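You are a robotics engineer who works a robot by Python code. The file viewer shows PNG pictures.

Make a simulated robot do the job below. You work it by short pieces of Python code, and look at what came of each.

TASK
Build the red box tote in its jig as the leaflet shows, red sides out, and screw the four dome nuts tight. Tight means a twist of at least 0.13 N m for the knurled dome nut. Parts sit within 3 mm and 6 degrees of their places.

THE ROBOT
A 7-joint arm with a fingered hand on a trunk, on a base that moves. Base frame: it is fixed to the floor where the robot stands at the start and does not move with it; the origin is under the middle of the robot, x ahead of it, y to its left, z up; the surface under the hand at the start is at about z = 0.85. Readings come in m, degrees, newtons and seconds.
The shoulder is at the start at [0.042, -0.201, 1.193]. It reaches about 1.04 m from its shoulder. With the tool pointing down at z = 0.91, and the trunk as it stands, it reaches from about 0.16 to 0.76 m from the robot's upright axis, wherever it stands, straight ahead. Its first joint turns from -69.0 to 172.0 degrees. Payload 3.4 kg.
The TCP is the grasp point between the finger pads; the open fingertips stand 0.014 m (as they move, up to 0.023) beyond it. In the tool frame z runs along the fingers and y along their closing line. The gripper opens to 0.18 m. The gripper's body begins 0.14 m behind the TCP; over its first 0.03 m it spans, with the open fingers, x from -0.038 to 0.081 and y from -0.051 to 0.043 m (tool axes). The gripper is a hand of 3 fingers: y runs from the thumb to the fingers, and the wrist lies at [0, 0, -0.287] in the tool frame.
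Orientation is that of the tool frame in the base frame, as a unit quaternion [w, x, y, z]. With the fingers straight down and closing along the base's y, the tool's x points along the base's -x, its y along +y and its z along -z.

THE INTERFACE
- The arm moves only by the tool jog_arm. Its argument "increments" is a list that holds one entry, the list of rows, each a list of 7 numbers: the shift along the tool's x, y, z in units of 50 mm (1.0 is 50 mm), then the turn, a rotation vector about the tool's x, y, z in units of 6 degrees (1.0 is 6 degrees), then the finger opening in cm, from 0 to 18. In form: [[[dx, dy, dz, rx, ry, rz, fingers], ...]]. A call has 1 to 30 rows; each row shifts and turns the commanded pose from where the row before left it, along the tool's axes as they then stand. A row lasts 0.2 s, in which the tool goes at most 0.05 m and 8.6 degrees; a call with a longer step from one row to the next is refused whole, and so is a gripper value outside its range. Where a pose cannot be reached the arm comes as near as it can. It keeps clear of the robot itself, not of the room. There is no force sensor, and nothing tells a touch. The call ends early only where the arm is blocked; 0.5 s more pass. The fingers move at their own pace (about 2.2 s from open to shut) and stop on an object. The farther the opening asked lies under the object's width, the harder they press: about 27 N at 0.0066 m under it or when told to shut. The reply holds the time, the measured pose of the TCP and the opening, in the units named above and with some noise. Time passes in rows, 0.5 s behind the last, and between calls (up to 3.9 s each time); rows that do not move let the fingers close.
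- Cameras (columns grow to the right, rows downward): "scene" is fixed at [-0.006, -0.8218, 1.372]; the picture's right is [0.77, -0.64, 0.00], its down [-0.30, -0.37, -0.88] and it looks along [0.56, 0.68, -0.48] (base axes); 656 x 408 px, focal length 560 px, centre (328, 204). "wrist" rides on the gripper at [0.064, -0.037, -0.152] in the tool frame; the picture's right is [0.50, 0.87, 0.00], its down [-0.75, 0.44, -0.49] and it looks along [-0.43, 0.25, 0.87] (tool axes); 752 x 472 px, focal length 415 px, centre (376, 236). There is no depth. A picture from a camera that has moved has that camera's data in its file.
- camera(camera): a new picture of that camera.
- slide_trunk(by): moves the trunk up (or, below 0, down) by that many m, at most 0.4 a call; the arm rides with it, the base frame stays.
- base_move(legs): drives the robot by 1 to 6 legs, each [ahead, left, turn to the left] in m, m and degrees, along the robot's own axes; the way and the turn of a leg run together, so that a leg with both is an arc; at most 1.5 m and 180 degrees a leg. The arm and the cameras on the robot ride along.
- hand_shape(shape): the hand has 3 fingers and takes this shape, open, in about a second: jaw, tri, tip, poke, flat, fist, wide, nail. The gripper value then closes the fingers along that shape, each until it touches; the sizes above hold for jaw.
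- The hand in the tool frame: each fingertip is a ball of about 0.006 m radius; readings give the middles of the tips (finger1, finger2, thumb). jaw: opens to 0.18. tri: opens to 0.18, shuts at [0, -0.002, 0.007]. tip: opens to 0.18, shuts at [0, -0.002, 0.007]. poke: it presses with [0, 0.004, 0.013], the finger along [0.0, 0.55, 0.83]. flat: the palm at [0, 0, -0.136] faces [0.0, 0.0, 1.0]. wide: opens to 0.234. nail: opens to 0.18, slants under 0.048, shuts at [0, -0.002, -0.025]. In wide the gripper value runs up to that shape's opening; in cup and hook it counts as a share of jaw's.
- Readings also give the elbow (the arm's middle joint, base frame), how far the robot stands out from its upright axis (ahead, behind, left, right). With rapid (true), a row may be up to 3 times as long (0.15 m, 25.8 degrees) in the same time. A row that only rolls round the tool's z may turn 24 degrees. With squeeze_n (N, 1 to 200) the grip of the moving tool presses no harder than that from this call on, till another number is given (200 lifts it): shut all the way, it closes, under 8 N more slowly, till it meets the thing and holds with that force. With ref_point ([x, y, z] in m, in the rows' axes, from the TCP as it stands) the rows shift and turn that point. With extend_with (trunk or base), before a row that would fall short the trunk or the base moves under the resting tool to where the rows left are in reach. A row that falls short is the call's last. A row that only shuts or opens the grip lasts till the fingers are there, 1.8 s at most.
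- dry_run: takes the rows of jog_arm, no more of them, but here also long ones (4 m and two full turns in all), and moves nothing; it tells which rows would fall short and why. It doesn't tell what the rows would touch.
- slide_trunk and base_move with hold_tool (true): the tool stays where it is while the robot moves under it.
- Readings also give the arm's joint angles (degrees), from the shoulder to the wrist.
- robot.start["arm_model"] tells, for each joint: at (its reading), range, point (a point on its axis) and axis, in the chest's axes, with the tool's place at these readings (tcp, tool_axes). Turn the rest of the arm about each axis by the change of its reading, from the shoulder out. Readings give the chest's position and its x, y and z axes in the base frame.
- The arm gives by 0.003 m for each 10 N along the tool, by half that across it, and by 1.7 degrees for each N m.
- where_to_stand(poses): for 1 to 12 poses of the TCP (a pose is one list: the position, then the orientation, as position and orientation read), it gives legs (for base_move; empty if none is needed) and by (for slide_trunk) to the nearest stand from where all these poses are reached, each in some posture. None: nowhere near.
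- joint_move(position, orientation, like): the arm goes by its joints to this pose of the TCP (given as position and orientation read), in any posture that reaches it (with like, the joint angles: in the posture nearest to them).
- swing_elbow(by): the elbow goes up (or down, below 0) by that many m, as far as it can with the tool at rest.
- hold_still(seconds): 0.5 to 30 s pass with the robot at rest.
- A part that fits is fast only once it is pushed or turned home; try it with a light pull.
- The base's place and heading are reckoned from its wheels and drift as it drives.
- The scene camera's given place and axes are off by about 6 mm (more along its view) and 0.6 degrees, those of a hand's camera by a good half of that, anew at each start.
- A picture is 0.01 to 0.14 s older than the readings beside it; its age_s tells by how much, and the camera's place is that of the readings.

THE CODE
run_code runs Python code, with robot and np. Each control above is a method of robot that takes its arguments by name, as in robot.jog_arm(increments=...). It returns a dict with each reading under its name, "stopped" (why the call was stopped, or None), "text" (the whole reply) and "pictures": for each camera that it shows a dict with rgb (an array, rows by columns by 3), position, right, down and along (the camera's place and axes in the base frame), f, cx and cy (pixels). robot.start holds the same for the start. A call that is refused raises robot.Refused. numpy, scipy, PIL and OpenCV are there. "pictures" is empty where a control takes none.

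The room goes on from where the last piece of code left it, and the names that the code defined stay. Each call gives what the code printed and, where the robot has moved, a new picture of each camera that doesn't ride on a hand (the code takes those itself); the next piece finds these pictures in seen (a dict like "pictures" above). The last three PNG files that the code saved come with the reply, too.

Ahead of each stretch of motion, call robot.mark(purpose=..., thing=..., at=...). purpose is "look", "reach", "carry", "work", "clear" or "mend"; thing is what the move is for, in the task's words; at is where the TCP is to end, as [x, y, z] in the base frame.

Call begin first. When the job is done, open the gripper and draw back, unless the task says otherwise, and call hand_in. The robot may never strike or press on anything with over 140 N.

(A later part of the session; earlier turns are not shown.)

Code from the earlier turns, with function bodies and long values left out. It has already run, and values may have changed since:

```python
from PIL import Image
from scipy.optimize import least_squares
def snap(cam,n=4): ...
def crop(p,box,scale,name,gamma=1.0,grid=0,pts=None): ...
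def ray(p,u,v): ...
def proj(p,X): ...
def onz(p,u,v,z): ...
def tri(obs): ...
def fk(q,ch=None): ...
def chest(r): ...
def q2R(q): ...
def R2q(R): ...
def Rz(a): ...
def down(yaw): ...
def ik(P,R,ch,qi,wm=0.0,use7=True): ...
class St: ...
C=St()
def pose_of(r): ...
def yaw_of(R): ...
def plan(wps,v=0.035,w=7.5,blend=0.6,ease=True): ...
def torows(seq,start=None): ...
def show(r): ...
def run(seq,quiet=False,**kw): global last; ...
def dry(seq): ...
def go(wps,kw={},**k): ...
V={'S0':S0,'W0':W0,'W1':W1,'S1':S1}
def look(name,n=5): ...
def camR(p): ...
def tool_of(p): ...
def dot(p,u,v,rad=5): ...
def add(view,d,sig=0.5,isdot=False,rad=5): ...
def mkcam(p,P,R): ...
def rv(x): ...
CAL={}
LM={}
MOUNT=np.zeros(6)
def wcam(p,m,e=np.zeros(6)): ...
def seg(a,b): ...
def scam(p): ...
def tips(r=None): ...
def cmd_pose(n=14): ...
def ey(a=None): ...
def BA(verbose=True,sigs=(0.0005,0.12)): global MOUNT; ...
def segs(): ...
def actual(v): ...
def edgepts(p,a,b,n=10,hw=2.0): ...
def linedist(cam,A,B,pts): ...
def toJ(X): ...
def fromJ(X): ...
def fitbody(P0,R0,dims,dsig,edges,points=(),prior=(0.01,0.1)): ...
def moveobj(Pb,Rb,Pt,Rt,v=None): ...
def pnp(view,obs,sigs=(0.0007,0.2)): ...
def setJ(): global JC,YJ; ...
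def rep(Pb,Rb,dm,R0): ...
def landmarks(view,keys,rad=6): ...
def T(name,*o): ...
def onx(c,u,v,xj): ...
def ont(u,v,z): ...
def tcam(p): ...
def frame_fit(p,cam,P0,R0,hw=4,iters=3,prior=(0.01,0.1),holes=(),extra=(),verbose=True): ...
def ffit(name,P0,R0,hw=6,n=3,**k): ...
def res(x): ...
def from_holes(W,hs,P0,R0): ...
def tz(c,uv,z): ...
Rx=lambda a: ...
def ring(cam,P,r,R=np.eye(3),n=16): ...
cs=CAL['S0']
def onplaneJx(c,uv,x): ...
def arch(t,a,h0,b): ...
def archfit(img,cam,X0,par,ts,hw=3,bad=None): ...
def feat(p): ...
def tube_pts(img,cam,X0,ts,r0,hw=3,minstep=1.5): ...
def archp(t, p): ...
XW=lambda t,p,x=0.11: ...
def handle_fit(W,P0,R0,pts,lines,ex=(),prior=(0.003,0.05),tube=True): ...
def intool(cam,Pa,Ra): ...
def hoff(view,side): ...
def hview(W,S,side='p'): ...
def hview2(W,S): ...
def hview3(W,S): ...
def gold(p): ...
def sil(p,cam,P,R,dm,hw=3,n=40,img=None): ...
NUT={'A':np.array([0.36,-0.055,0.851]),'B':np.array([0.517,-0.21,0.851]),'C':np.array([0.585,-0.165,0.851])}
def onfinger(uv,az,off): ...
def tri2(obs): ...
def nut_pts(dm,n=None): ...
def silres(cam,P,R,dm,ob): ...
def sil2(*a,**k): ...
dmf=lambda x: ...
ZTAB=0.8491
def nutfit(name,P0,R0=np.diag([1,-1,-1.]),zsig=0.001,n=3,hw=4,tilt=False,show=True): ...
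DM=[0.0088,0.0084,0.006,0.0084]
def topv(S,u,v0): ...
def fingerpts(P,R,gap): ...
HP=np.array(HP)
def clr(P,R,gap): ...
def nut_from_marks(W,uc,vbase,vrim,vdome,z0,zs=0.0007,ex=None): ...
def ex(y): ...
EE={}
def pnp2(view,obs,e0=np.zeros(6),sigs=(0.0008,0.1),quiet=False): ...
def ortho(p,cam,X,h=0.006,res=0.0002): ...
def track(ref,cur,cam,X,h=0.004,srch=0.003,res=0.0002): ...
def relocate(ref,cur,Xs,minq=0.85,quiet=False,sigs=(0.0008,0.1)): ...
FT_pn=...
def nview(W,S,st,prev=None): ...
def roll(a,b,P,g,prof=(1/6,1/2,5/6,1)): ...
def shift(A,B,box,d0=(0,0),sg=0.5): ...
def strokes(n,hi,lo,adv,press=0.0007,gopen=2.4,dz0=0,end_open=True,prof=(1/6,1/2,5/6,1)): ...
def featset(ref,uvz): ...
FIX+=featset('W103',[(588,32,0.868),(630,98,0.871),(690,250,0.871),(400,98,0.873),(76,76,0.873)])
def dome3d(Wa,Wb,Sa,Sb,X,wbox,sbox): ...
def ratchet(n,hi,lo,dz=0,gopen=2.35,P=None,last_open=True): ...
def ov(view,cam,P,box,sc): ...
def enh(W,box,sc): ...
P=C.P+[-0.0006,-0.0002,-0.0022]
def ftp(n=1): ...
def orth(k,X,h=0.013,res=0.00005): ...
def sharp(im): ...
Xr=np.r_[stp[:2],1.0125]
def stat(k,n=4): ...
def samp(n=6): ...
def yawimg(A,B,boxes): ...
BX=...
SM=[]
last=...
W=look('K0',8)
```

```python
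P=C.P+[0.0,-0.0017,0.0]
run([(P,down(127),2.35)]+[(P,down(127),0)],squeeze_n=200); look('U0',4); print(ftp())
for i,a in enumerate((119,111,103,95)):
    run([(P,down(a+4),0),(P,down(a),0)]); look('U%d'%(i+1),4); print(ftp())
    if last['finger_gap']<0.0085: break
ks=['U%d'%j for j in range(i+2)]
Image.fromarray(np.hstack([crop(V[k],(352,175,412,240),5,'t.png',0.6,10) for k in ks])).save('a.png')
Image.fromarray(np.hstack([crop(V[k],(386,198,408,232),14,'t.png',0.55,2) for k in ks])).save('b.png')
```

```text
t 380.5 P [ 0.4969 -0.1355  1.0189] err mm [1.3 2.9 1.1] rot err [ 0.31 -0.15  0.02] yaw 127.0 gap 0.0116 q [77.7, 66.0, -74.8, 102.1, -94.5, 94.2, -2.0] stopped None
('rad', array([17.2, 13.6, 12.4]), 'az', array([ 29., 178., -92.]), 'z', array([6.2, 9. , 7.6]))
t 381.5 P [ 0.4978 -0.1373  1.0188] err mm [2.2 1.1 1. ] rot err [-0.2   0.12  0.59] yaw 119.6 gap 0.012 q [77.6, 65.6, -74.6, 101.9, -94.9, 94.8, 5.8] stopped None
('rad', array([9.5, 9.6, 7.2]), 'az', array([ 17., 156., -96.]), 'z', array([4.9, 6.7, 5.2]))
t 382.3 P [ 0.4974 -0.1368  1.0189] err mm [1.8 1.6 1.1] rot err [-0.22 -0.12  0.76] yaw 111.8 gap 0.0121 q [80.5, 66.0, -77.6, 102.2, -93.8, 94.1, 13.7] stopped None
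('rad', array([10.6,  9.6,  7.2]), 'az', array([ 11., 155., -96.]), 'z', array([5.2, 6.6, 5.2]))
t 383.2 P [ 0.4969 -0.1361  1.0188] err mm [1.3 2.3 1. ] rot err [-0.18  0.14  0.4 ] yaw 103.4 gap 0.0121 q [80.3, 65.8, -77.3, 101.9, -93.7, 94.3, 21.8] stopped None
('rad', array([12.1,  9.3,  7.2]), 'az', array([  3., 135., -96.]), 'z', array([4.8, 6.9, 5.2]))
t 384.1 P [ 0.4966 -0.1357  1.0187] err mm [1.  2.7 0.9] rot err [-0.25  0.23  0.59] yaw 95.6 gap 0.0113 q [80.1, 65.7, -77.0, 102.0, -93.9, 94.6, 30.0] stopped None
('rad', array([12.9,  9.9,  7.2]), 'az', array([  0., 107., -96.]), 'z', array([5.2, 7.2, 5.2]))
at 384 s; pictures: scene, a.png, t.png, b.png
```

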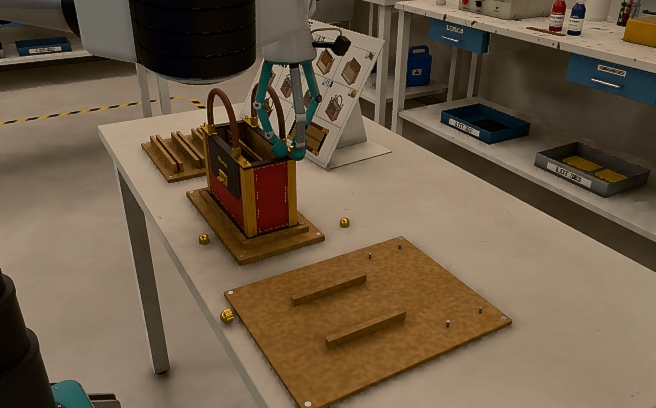

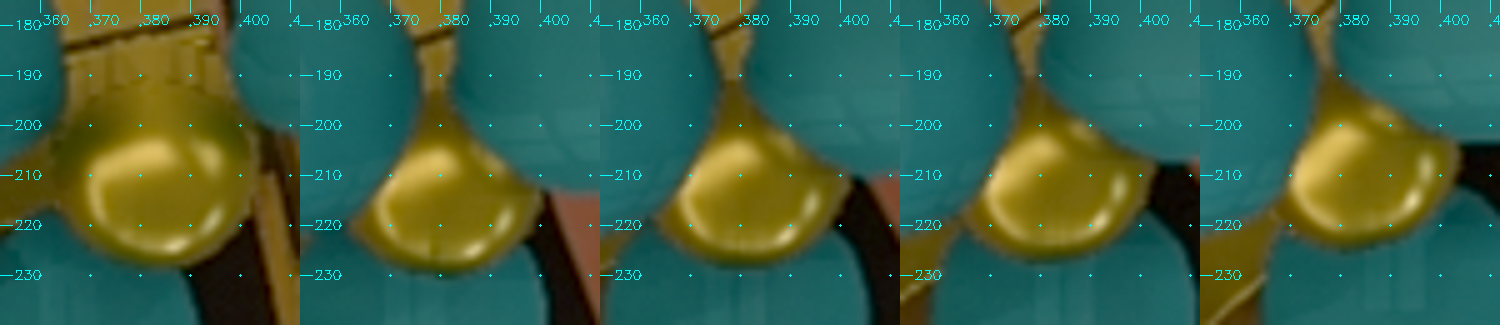

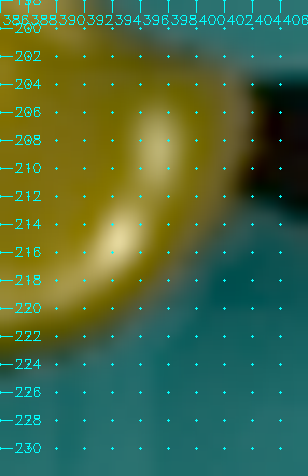

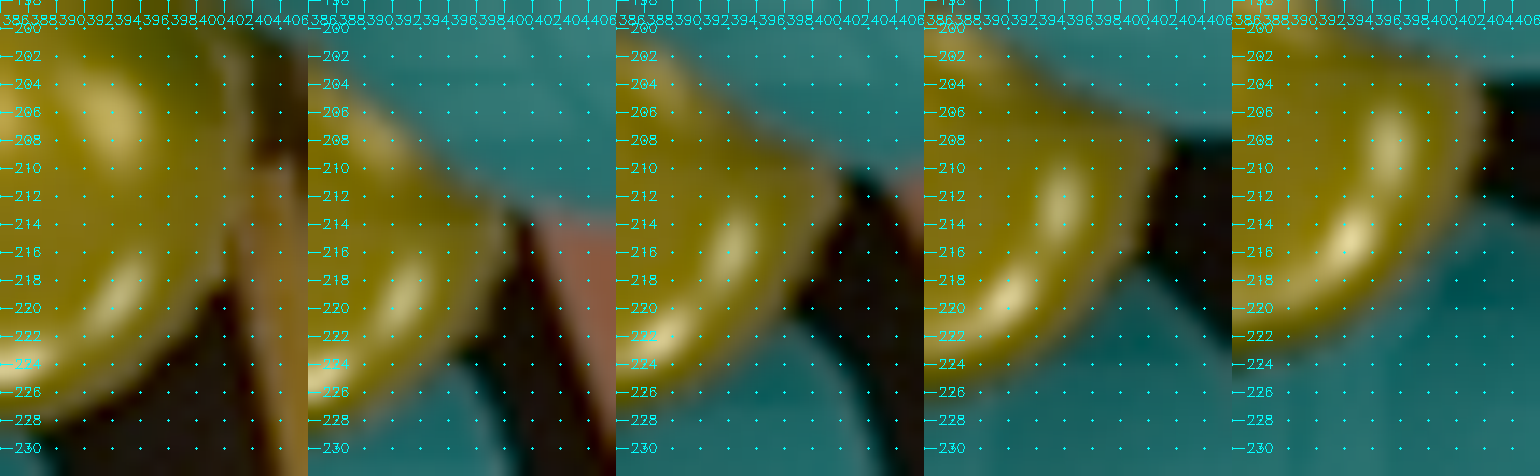

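```python
last=robot.hold_still(seconds=0.5); show(last); look('U5',5); print(ftp())
run([(P,down(95),2.5)]); look('U6',5); print('release',yawimg(V['U5'],V['U6'],BX),ftp())
Image.fromarray(np.hstack([crop(V[k],(340,165,415,240),9,'t.png',0.6,5) for k in ('U5','U6')])).save('a.png')
```

```text
t 384.6 P [ 0.4966 -0.1357  1.0187] err mm [1.  2.7 0.9] rot err [-0.25  0.23  0.51] yaw 95.5 gap 0.0113 q [80.1, 65.7, -77.0, 102.0, -94.0, 94.5, 30.1] stopped None
('rad', array([12.9,  9.9,  7.2]), 'az', array([  0., 107., -96.]), 'z', array([5.2, 7.2, 5.2]))
t 385.7 P [ 0.4961 -0.1365  1.0169] err mm [ 0.5  1.9 -0.9] rot err [0.   0.   0.03] yaw 95.0 gap 0.0242 q [79.9, 66.0, -77.0, 102.2, -94.0, 94.2, 30.3] stopped None
release (array([-0.1927, -2.0344, -1.7188,  0.228 , -0.1457, -0.3545]), 9) ('rad', array([19.4, 19.8, 20.2]), 'az', array([ 29., 152., -91.]), 'z', array([8.4, 8.2, 7.9]))
at 386 s; pictures: scene, t.png, a.png
```

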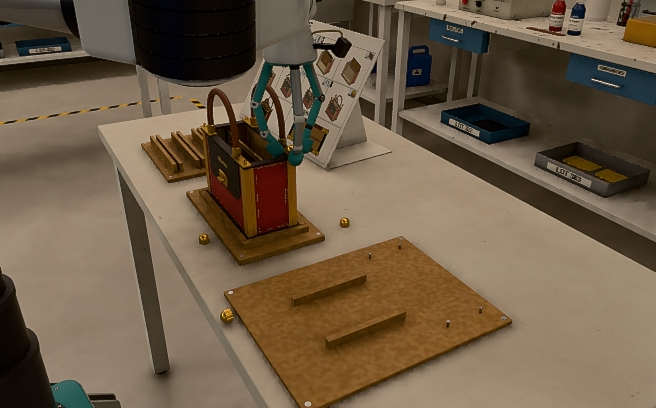

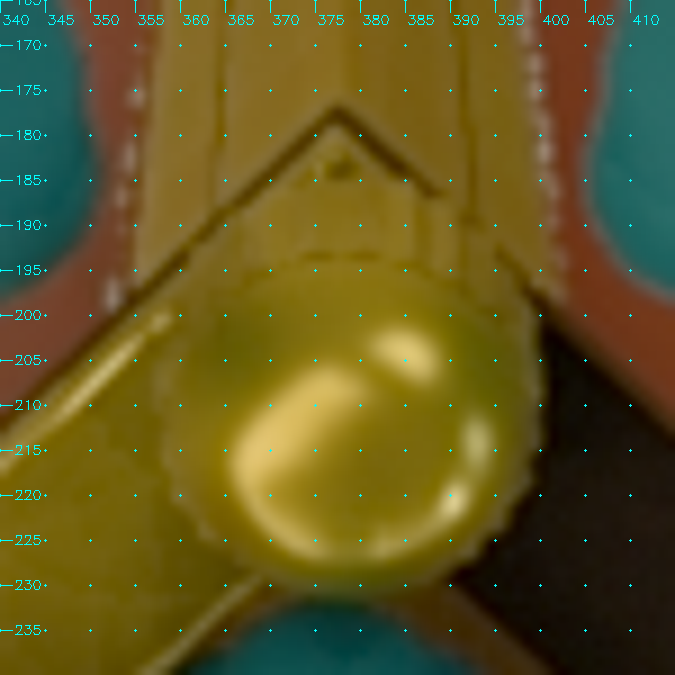

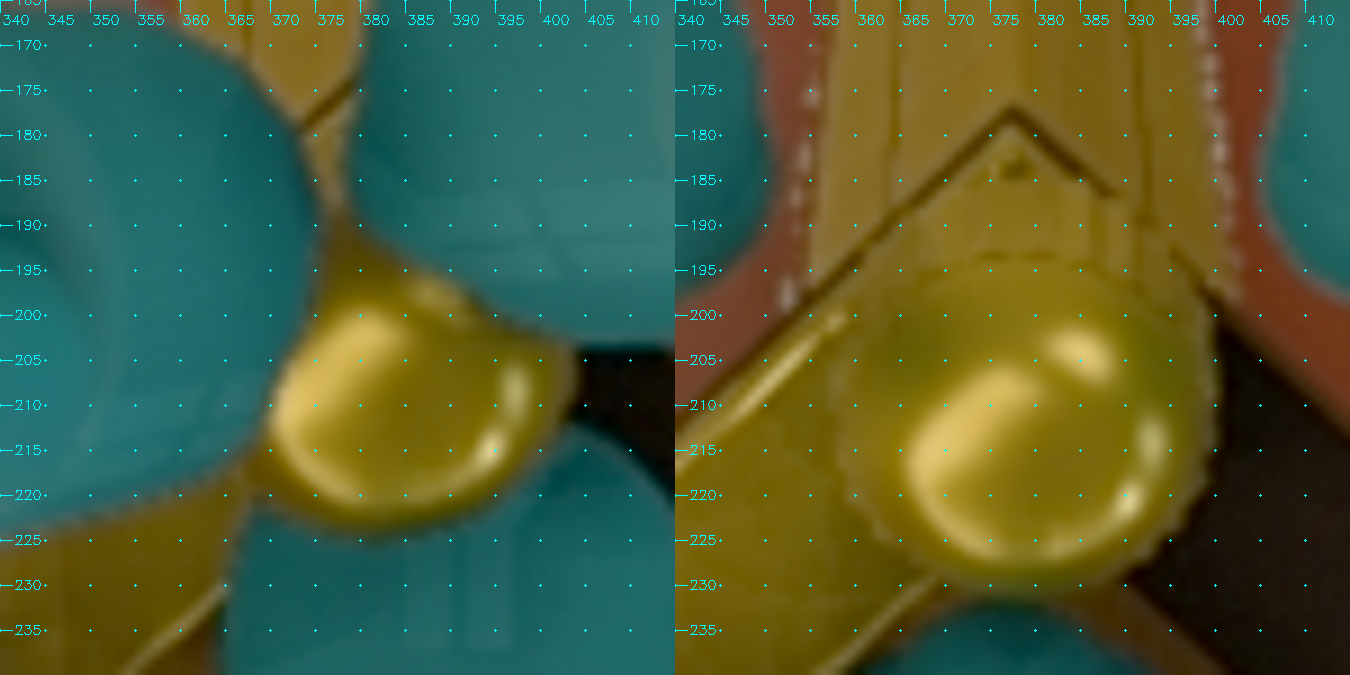

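```python
def autofeat(ref,n=14):
    """fixed table-level features seen in view ref"""
    out=[]
    for X in [LM[k] for k in('jig_pn','jig_pp','jig_nn','jig_np','board_nn','board_np','board_pn','board_pp','rack_nn','rack_np','rack_pn','rack_pp')]+FIX[5:]:
        if (X-CAL[ref]['position'])@CAL[ref]['along']<0.05: continue
        u,v=proj(CAL[ref],X)
        if 12<u<740 and 12<v<460: out.append(X)
    return out
# chain through the views
CAL_ok=relocate('W99','U6',FT_pn,sigs=(0.002,0.3),minq=0.8)
ex=featset('U6',[(614+60,16,0.865),(700,136,0.858),(376,88,0.87),(384,34,0.861),(622,168,0.859)])
for k in ['K0','U0','U1','U2','U3','U4','U5','U6','T3','T4','T5','H1','H4','R0']:
    ref='K0' if k in('K0','U0','U1','U2') else 'U6'
    Xs=autofeat(ref)+ex
    if k!=ref:
        EE0=EE[ref]; cam=wcam(V[k],MOUNT,EE0); obs=[]
        for X in Xs:
            uv,q=track(ref,k,cam,X,h=0.006,srch=0.004)
            if q>0.9: obs.append((X,uv,0.2))
        pnp2(k,obs,EE0,sigs=(0.002,0.3),quiet=True)
    else: obs=[]
    Pa,Ra=actual(k); print(k,len(obs),Pa,'yaw lag cam',round(yaw_of(Ra)-yaw_of(V[k]['cmd'][1]),2),'reading',round(yaw_of(tool_of(V[k])[1])-yaw_of(V[k]['cmd'][1]),2))
Image.fromarray(np.hstack([sharp(orth(k,Xr)) for k in ('K0','R0','U6')])).save('b.png')
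```

```text
match [0.95, 0.0, 0.81, 0.9, 0.0, 0.0, 0.96, 0.88]
U6 e [-1.0878 -0.7309 -1.3669] [ 0.2325  0.3773 -0.042 ] res [-1.  -0.5  1.  -0.6 -3.5 -0.4  0.5  1.3  0.5  1.4]
K0 0 [ 0.4964 -0.1344  1.0161] yaw lag cam -0.08 reading 0.06
U0 11 [ 0.4964 -0.1358  1.0171] yaw lag cam 0.07 reading 0.08
U1 8 [ 0.4967 -0.1368  1.0176] yaw lag cam 0.49 reading 0.35
U2 6 [ 0.4968 -0.1364  1.0176] yaw lag cam 0.9 reading 0.81
U3 6 [ 0.496  -0.137   1.0155] yaw lag cam 0.54 reading 0.41
U4 8 [ 0.4962 -0.1365  1.0153] yaw lag cam 0.55 reading 0.47
U5 8 [ 0.4961 -0.1367  1.0156] yaw lag cam 0.31 reading 0.39
U6 0 [ 0.4959 -0.1384  1.0141] yaw lag cam -0.03 reading 0.01
T3 6 [ 0.4964 -0.1365  1.0147] yaw lag cam 0.21 reading 0.18
T4 7 [ 0.4964 -0.1371  1.0155] yaw lag cam 0.27 reading 0.11
T5 8 [ 0.4963 -0.1357  1.0149] yaw lag cam 0.35 reading 0.32
H1 8 [ 0.4964 -0.1361  1.015 ] yaw lag cam 0.12 reading 0.24
H4 8 [ 0.4963 -0.1383  1.0139] yaw lag cam 0.14 reading 0.15
R0 10 [ 0.4964 -0.1369  1.0138] yaw lag cam -0.01 reading 0.05
at 386 s; pictures: b.png
```

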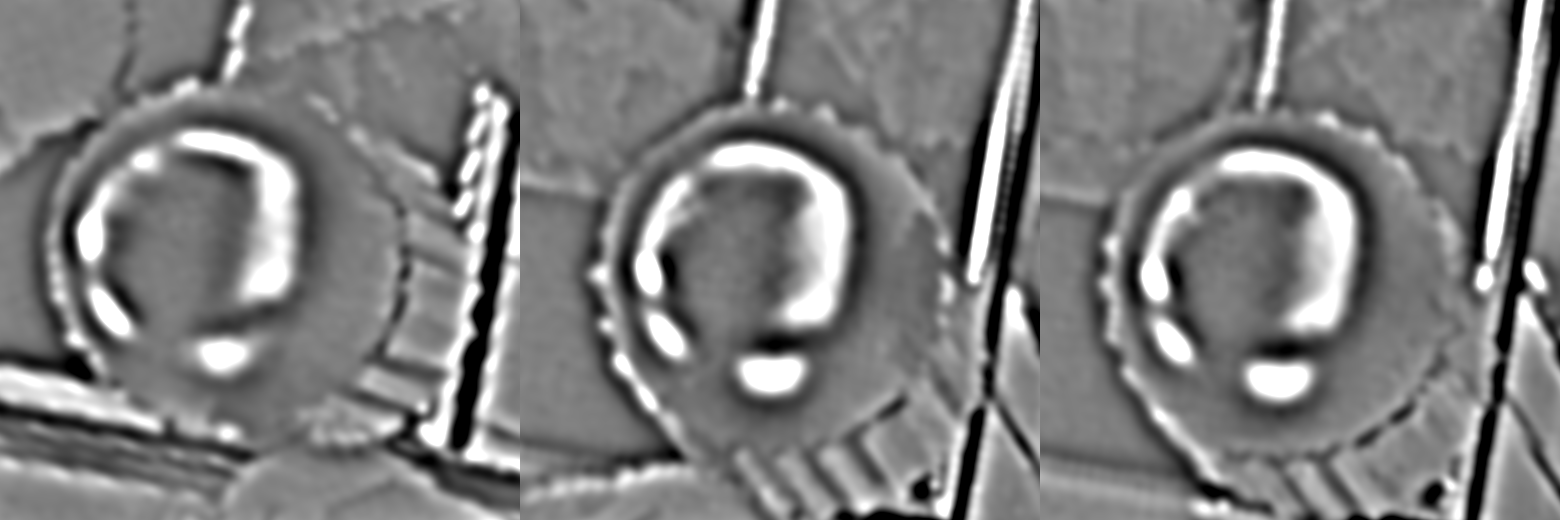

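```python
print(NUT)
BOXSH=np.array([0.0003,0.0012,0])
def bodypts(P,R):
    o=[]
    for z,r in((-0.14,0.045),(-0.17,0.051),(-0.21,0.055),(-0.26,0.06)):
        for a in np.radians(np.arange(0,360,20)): o.append([r*np.cos(a),r*np.sin(a),z])
    for d in np.array(np.meshgrid([-1,1],[-1,1],[-1,1])).reshape(3,-1).T: o.append(np.array([0.064,-0.037,-0.158])+d*[0.02,0.02,0.018])
    return P+np.array(o)@R.T
NUTS_ON=['st_pn']
def boxd(Q):
    q=np.array([toJ(x) for x in Q]); 
    if np.abs(q[:,:2]).max()>2: q[:,:2]/=1000
    dx=np.abs(q[:,0])-0.050; dy=np.abs(q[:,1])-0.106; dz=Q[:,2]-1.0035
    D=np.c_[dx,dy,dz]; return (np.linalg.norm(np.maximum(D,0),axis=1)+np.minimum(D.max(1),0)).min()*1000
def allclr(P,R,g):
    F=fingerpts(P,R,g); B=bodypts(P,R)
    hb=np.sqrt(((B[:,None]-HP[None])**2).sum(2).min())*1000-5.3
    nd=min(np.linalg.norm(F-np.r_[LM[k][:2],1.0105],axis=1).min()*1000-8.8 for k in NUTS_ON)
    return np.array([clr(P,R,g),boxd(F),nd,hb,boxd(B)]).round(0)
def pathclr(seq):
    for s in seq: print(s[0],round(yaw_of(s[1])),round(s[2],1),allclr(*s))
print(toJ(LM['st_pn']))
relocate('W99','W102',FT_pn,sigs=(0.002,0.3),minq=0.8)
def nutloc(cam,view,P0,n=3):
    P=np.array(P0,float)
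    for it in range(n):
        ob=sil2(view,cam,P,np.eye(3),DM,hw=4 if it==0 else 2,n=36)
        s_=least_squares(lambda y: silres(cam,np.r_[y,P[2]],np.eye(3),DM,ob)/0.5,P[:2],x_scale=0.001,loss='soft_l1',max_nfev=10); P[:2]=s_.x
    return P,np.median(np.abs(s_.fun))*0.5
print(nutloc(CAL['W102'],V['W102'],[0.5886,-0.1691,ZTAB]))
NC=np.array([0.5886,-0.1691,ZTAB])
P0=C.P.copy()
wps=[(P0+[0,0,0.024],None,2.7,0.02),(P0+[0.022,-0.032,0.030],down(100),3.0),(np.r_[NC[:2]+[-0.004,-0.006],1.01],down(128),3.0),(np.r_[NC[:2],0.93],down(145),3.0),(np.r_[NC[:2],0.886],down(145),3.0,0.025)]
seq=plan(wps,blend=0.5); pathclr(seq); dry(seq)
```

```text
{'A': array([ 0.3621, -0.0565,  0.8491]), 'B': array([ 0.5195, -0.2188,  0.8491]), 'C': array([ 0.5886, -0.1691,  0.8491])}
[ 0.0412 -0.0975  1.0108]
match [0.87, 0.94, 0.63, 0.96, 0.0, 0.82, 0.96, 0.89]
W102 e [-0.3134 -0.2366 -1.4414] [ 0.3466  0.1974 -0.1252] res [-0.4 -0.6  0.5  0.1  0.1 -0.2 -2.8 -0.2  2.8  0.3 -0.   0.8]
(array([ 0.5875, -0.1691,  0.8491]), np.float64(0.6713548061468089))
[ 0.4959 -0.1389  1.0278] 95 2.6 [ 21.  17.  12.  79. 164.]
[ 0.5016 -0.147   1.0409] 96 2.8 [ 23.  30.  17.  95. 177.]
[ 0.517  -0.1648  1.0447] 100 2.9 [ 31.  34.  21. 105. 181.]
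[ 0.5337 -0.1714  1.0386] 107 3.0 [ 35.  33.  27. 104. 175.]
[ 0.5502 -0.1727  1.0294] 114 3.0 [ 39.  36.  30. 100. 166.]
[ 0.5666 -0.1738  1.02  ] 120 3.0 [ 47.  41.  34.  98. 158.]
[ 0.5805 -0.1744  1.0069] 127 3.0 [ 54.  41.  38.  95. 148.]
[ 0.5859 -0.1729  0.9807] 134 3.0 [ 55.  36.  35.  81. 125.]
[ 0.5876 -0.1706  0.9493] 141 3.0 [58. 29. 30. 68. 96.]
[ 0.5885 -0.1693  0.9213] 145 3.0 [62. 28. 35. 61. 72.]
[ 0.5886 -0.1691  0.8989] 145 3.0 [67. 28. 43. 57. 56.]
[ 0.5886 -0.1691  0.886 ] 145 3.0 [70. 28. 48. 55. 48.]
12 rows: every row is in reach
fingertips at the last pose, as now bent (base frame): [[0.598, -0.187, 0.878], [0.571, -0.167, 0.878], [0.602, -0.153, 0.878]]
at 386 s; pictures: scene
```

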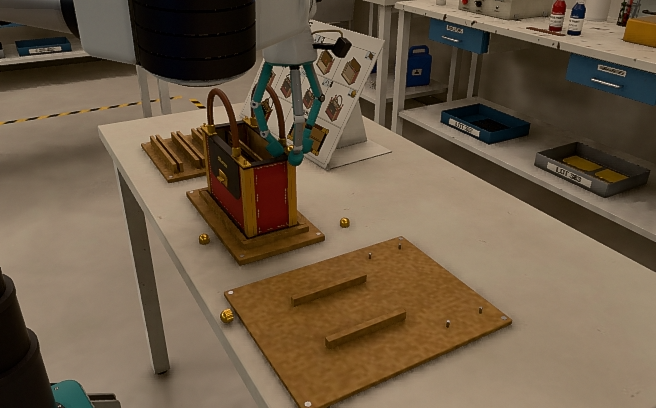

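```python
robot.mark(purpose='reach',thing='dome nut',at=[0.588,-0.169,0.8635])
wps[-1]=(np.array([0.588,-0.1695,0.886]),down(145),3.0,0.025)
run(plan(wps,blend=0.5),squeeze_n=8)
W=look('W110',5); S=V['S110']=snap('scene',6)
Pt,Rt=tool_of(W); y0=Rt.T@(NC-Pt); print(y0*1000)
yn,_=nutfit('W110',y0,zsig=0.001)
crop(W,(0,0,752,472),1.6,'b.png',0.7,40)
u,v=proj(cs,LM['st_pn']).astype(int); crop(S,(u-22,v-16,u+14,v+16),24,'c.png',0.6,2);
```

```text
t 388.7 P [ 0.5907 -0.1683  0.8844] err mm [ 2.7  1.2 -1.6] rot err [-0.25 -0.04 -0.28] yaw 144.7 gap 0.0285 q [70.6, 55.0, -80.5, 76.8, -100.0, 80.7, -33.1] stopped None
[-2.4005  0.4432 34.8752]
nut in tool [-2.7209  1.1362 36.9347] n 36 mad 0.161076831109483 [-0.0039  0.0012]
at 389 s; pictures: scene, a.png, b.png, c.png
```

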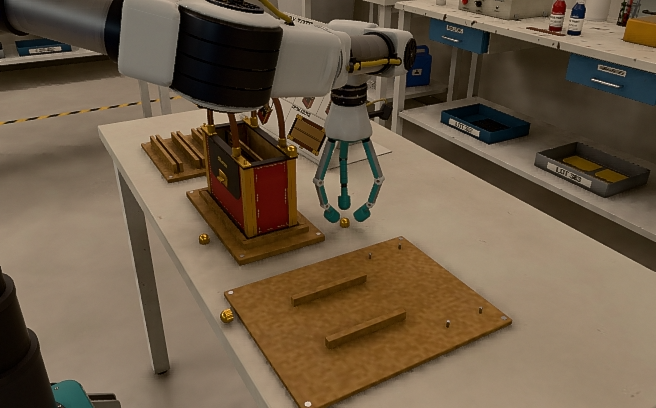

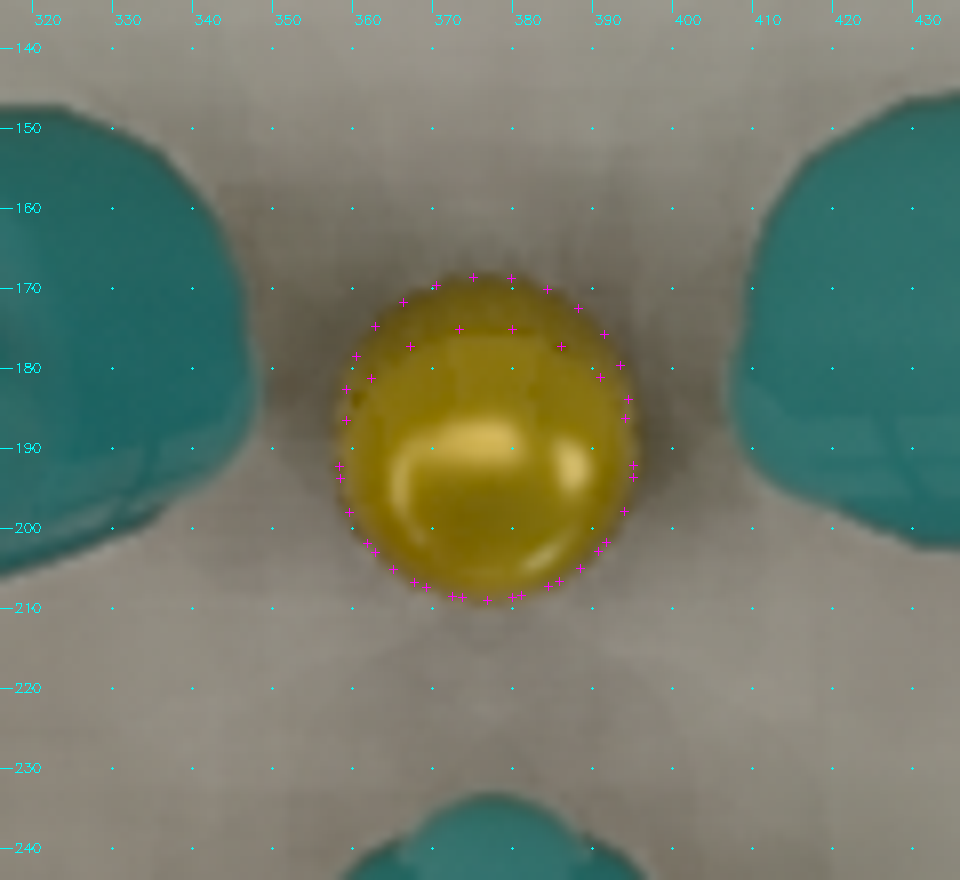

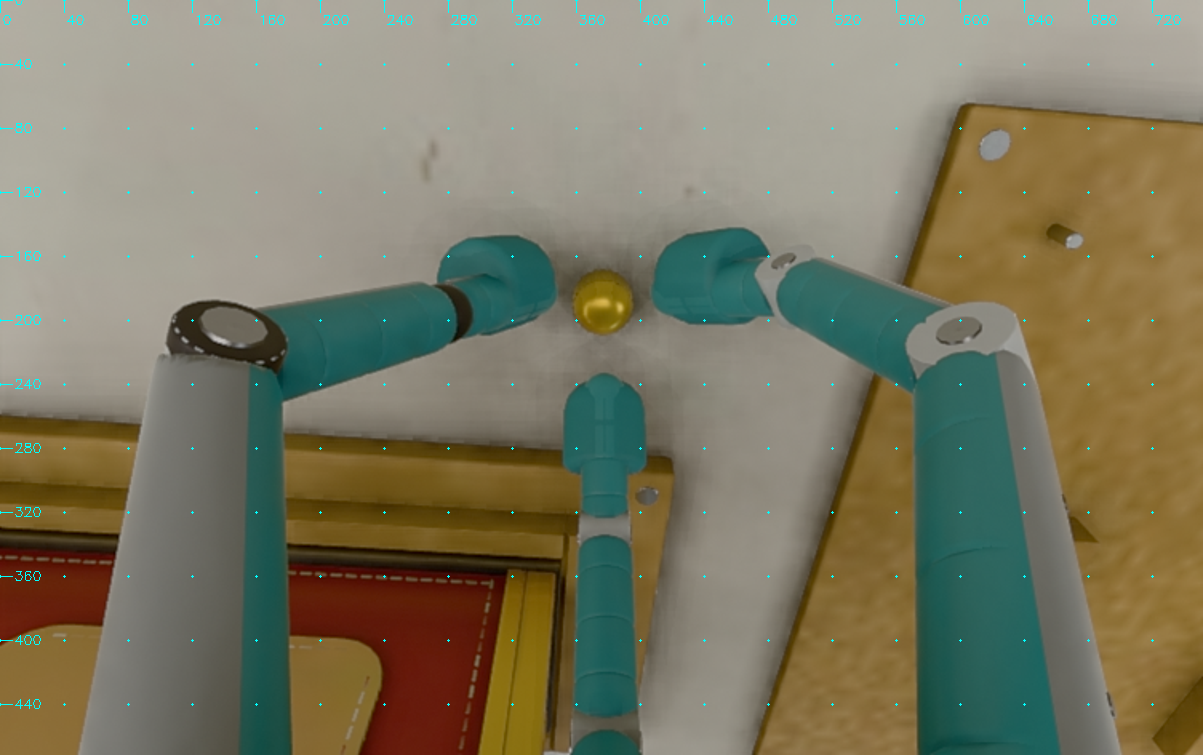

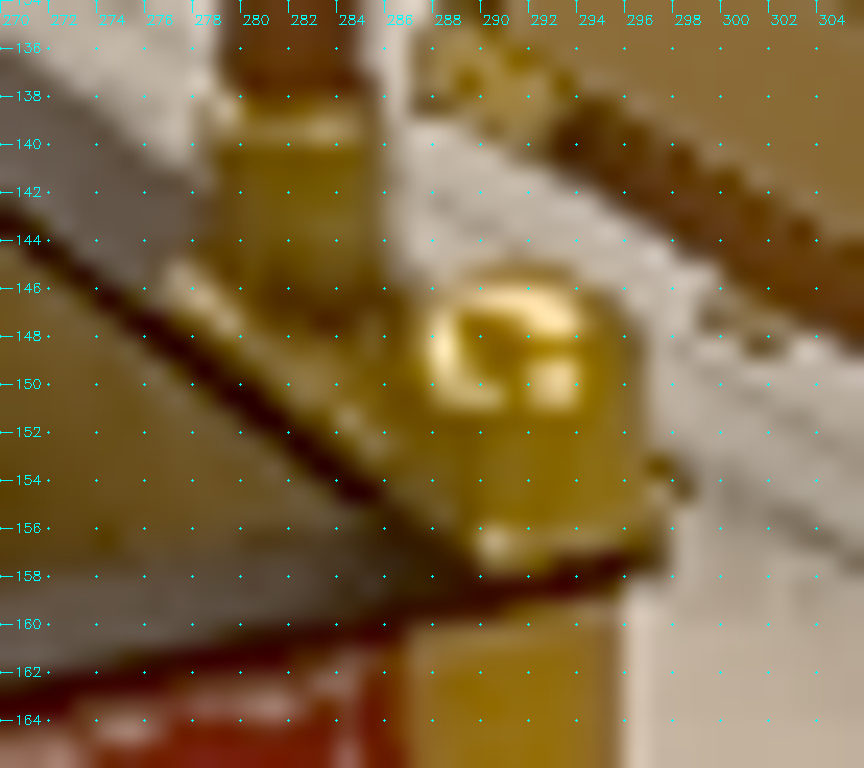

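```python
relocate('W103','W110',[LM['jig_pn'],LM['board_pp'],LM['p1p'] if False else LM['board_pp']],sigs=(0.001,0.2),minq=0.7)
Pa,Ra=actual('W110'); print('cam TCP',Pa,'read',Pt)
Pn,mad=nutloc(wcam(W,MOUNT),W,Pt+Rt@yn*[1,1,0]+[0,0,ZTAB]-[0,0,Pt[2]]); print('nut (reading frame)',Pn,mad)
tgt=np.r_[Pn[:2]-[0.0010,0.0007],0.8638]; print(tgt)
go([(np.r_[tgt[:2],0.875],None,2.7,0.012),(tgt,None,2.5,0.008)],blend=0.4)
W=look('W111',3)
yn,_=nutfit('W111',[0,0,0.0145],zsig=0.0007)
print(ftp())
```

```text
match [0.66, 0.0, 0.0]
W110 e [ 0.2452 -0.6403 -1.0865] [-0.0575  0.2167 -0.1369] res []
cam TCP [ 0.591  -0.1706  0.8829] read [ 0.5908 -0.17    0.884 ]
nut (reading frame) [ 0.5888 -0.1696  0.8491] 0.37016346848290027
[ 0.5878 -0.1703  0.8638]
t 389.7 P [ 0.5889 -0.1704  0.8652] err mm [ 1.1 -0.1  1.4] rot err [-0.25 -0.04 -0.38] yaw 144.6 gap 0.0246 q [69.0, 54.5, -80.7, 75.8, -100.6, 78.7, -33.4] stopped None
nut in tool [-1.6948 -1.0395 15.0665] n 34 mad 0.1565127447226473 [-0.0023  0.0002]
('rad', array([18.7, 19.4, 19.6]), 'az', array([ 32., 150., -89.]), 'z', array([7.9, 7.2, 9.1]))
at 390 s; pictures: scene, a.png
```

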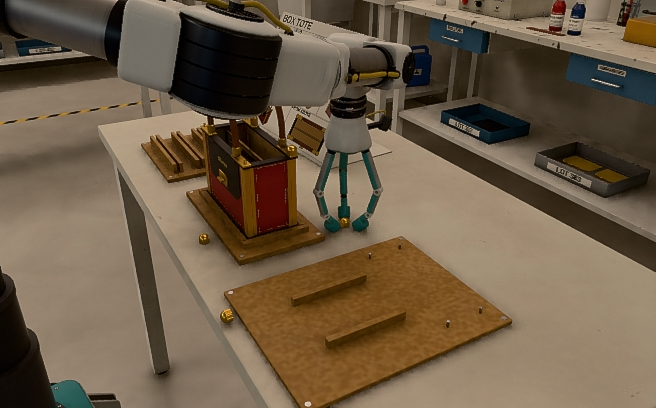

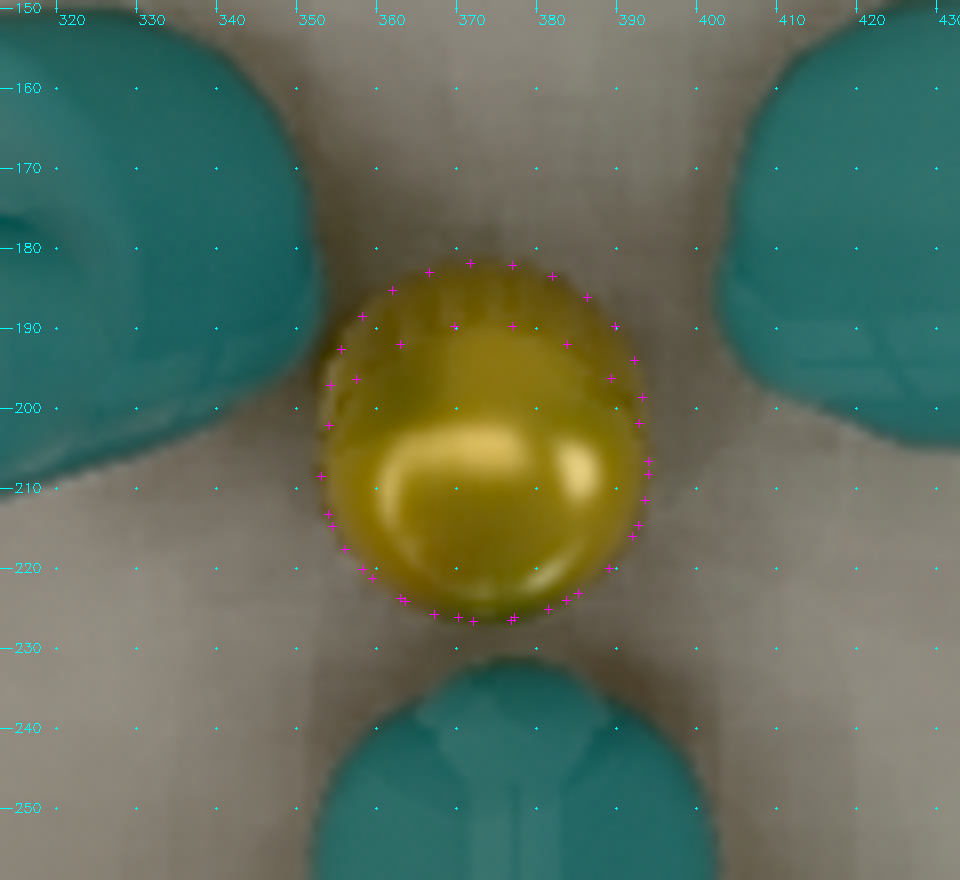

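```python
P=C.P+[-0.0003,0.0012,-0.0007]
run([(P,C.R,2.4),(P,C.R,0)],squeeze_n=8); print(ftp())
robot.mark(purpose='carry',thing='dome nut',at=[float(x) for x in LM['st_pp']+BOXSH+[0,0,0.012]])
run([(P+[0,0,0.003],C.R,0),(P+[0,0,0.011],C.R,0),(P+[0,0,0.02],C.R,0)]); print(ftp())
W=look('W112',4)
Image.fromarray(np.hstack([crop(V[k],(340,165,415,240),9,'t.png',0.6,5) for k in ('W100','W112')])).save('a.png')
```

```text
t 390.7 P [ 0.5899 -0.1684  0.8652] err mm [2.4 0.7 2.1] rot err [ 0.15 -0.29 -0.02] yaw 145.0 gap 0.0132 q [68.8, 54.6, -80.6, 75.8, -100.4, 78.4, -33.8] stopped None
('rad', array([14.8, 13.8, 12.3]), 'az', array([ 30., 152., -93.]), 'z', array([6.8, 6.3, 7.8]))
t 392.1 P [ 0.5882 -0.1679  0.8817] err mm [ 0.7  1.2 -1.4] rot err [ 0.07 -0.14 -0.02] yaw 145.0 gap 0.0148 q [70.1, 55.3, -80.2, 77.4, -100.1, 80.4, -33.1] stopped None
('rad', array([12.9, 13.8, 10.3]), 'az', array([ 32., 152., -89.]), 'z', array([6.3, 6.3, 5.7]))
at 392 s; pictures: scene, t.png, a.png
```

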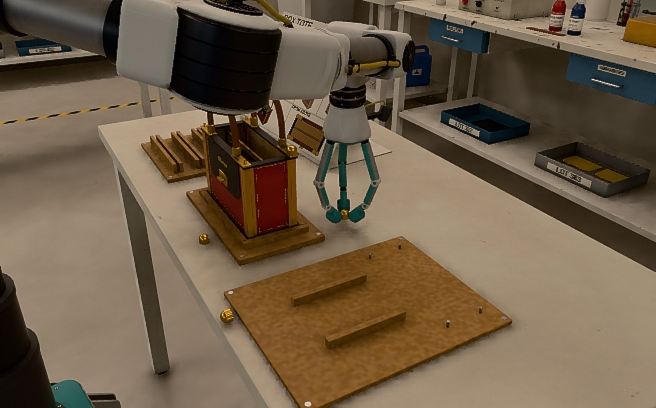

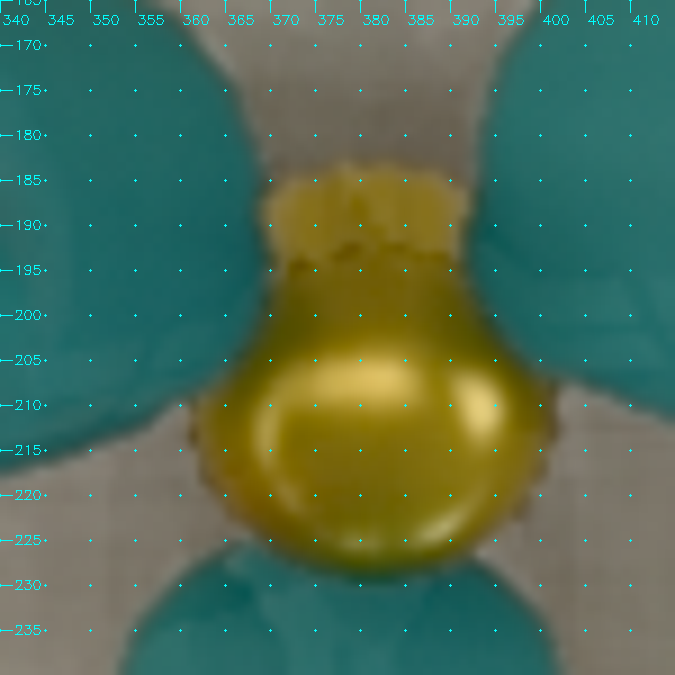

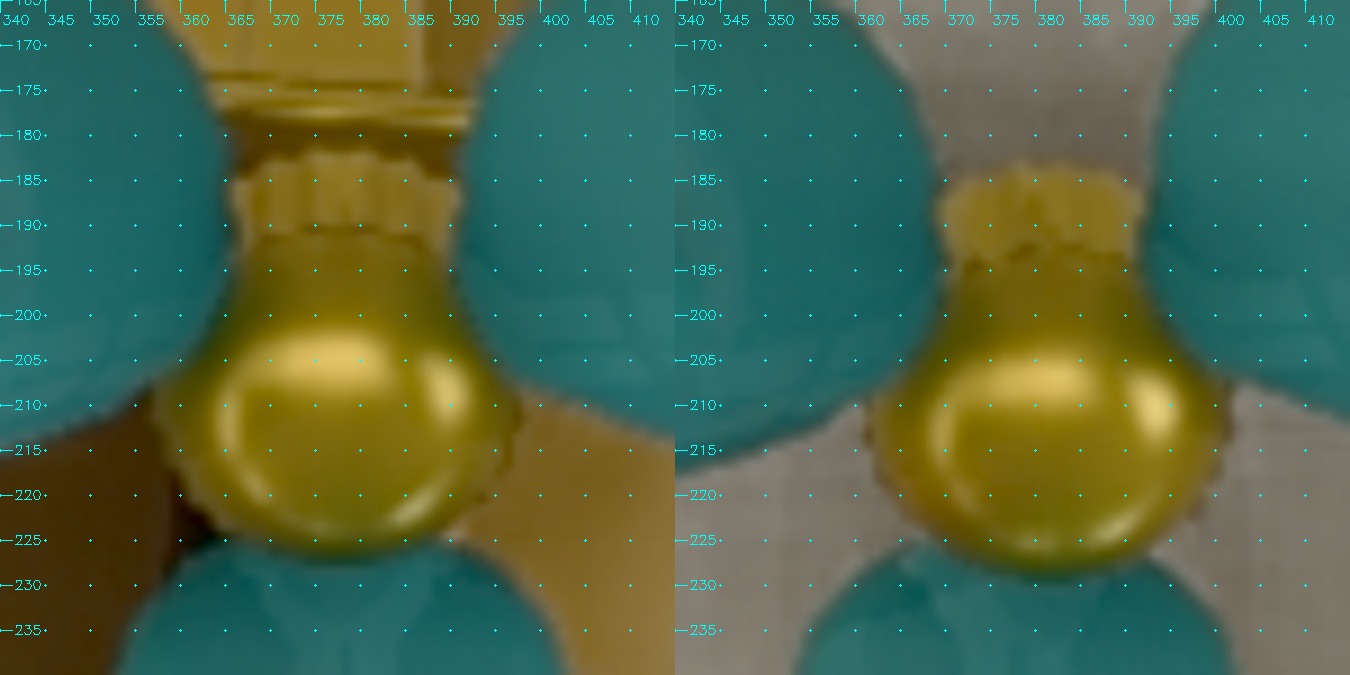

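```python
ft=np.array(last['fingertips'])
yn=nut_from_marks(W,381.6,183,191.8,229,0.0138,0.001,ex=lambda y:[(y[0]+0.0004)/0.0007,(y[1]-0.0017)/0.0007]); YN=yn.copy()
stp2=LM['st_pp']+BOXSH; print(stp2)
R2=down(203); H=stp2+[0,0,0.021]-R2@yn
wps=[(np.array([0.592,-0.155,0.97]),down(150),0,0.04),(fromJ([0.125,-0.02,1.045]),down(172),0,0.045),(fromJ([0.112,0.095,1.055]),down(194),0,0.045),(stp2+[0.022,0.03,0.042],down(203),0,0.03),(H,R2,0,0.018)]
seq=plan(wps,blend=0.7); pathclr(seq); dry(seq)
```

```text
nut in tool [-0.2041  2.0553 13.5902] [-0.1  1.1 -0.8 -0.3 -0.2  0.3  0.5]
[0.5301 0.0526 1.0108]
[ 0.5885 -0.166   0.902 ] 146 0.0 [68. 35. 46. 55. 57.]
[ 0.5901 -0.16    0.9343] 148 0.0 [61. 35. 37. 59. 83.]
[ 0.5915 -0.1482  0.9682] 152 0.0 [ 55.  45.  42.  65. 113.]
[ 0.592  -0.1271  0.996 ] 158 0.0 [ 47.  53.  52.  70. 138.]
[ 0.5922 -0.1014  1.0204] 165 0.0 [ 43.  62.  68.  79. 161.]
[ 0.5929 -0.0722  1.0392] 172 0.0 [ 40.  72.  89.  90. 178.]
[ 0.5947 -0.0373  1.0479] 179 0.0 [ 39.  75. 115.  97. 186.]
[ 0.5964 -0.      1.0516] -173 0.0 [ 40.  74. 144. 104. 189.]
[0.5927 0.0333 1.0538] -167 0.0 [ 41.  68. 169. 111. 191.]
[0.5778 0.0573 1.0539] -162 0.0 [ 38.  55. 183. 113. 190.]
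[0.559  0.0718 1.0525] -159 0.0 [ 37.  45. 190. 113. 189.]
[0.5446 0.0707 1.05  ] -157 0.0 [ 32.  40. 185. 109. 186.]
[0.5348 0.061  1.0471] -157 0.0 [ 22.  37. 174. 101. 184.]
[0.5295 0.0545 1.0454] -157 0 [ 18.  35. 167.  97. 182.]
14 rows: every row is in reach
fingertips at the last pose, as now bent (base frame): [[0.544, 0.053, 1.038], [0.522, 0.044, 1.038], [0.527, 0.065, 1.039]]
at 392 s; pictures: scene
```

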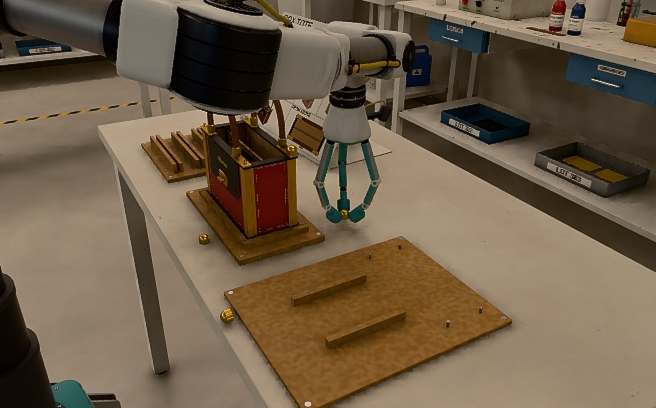

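```python
lf=tz(cs,np.array([326.,168]),ZTAB); print('leaflet near corner',lf)
assert lf[0]>0.68 or lf[1]>0.2
run(seq)
W=look('W113',5); S=V['S113']=snap('scene',5); print(ftp())
c0=wcam(W,MOUNT); 
ks=[k for k in LM if k[:3] in('jig','rac','boa','st_')]
crop(W,(0,0,752,472),1.8,'b.png',0.7,40,[proj(c0,LM[k]) for k in ks if (LM[k]-c0['position'])@c0['along']>0.05])
print({k:proj(c0,LM[k]).round(1) for k in ks if (LM[k]-c0['position'])@c0['along']>0.05})
crop(W,(335,140,420,240),10,'a.png',0.6,5,[proj(c0,stp2)]);
```

```text
leaflet near corner [0.7212 0.0438 0.8491]
t 395.4 P [0.5309 0.0572 1.0462] err mm [1.4 2.7 0.8] rot err [ 0.22  0.05 -0.27] yaw -157.3 gap 0.0139 q [83.9, 40.1, -78.2, 96.4, -94.4, 97.9, -57.5] stopped None
('rad', array([13.7, 14.2,  9.9]), 'az', array([ 35., 147., -87.]), 'z', array([6.7, 7.1, 6.6]))
{'board_nn': array([452.2, 505.5]), 'board_np': array([375.3, 405.5]), 'board_pn': array([676.2, 444.9]), 'board_pp': array([641.4, 313.7]), 'jig_nn': array([383.4, 350.5]), 'jig_np': array([240. , 142.6]), 'jig_pn': array([507.8, 303.7]), 'jig_pp': array([394.7,  56.9]), 'rack_nn': array([148.5,  41.2]), 'rack_np': array([-136.2, -358.3]), 'rack_pn': array([ 379.3, -112.3]), 'st_nn': array([401.6, 454.8]), 'st_np': array([244.9, 257. ]), 'st_pn': array([509.2, 421.6]), 'st_pp': array([382.3, 191.7]), 'rack_pp': array([ 145.1, -696. ])}
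at 395 s; pictures: scene, b.png, a.png
```

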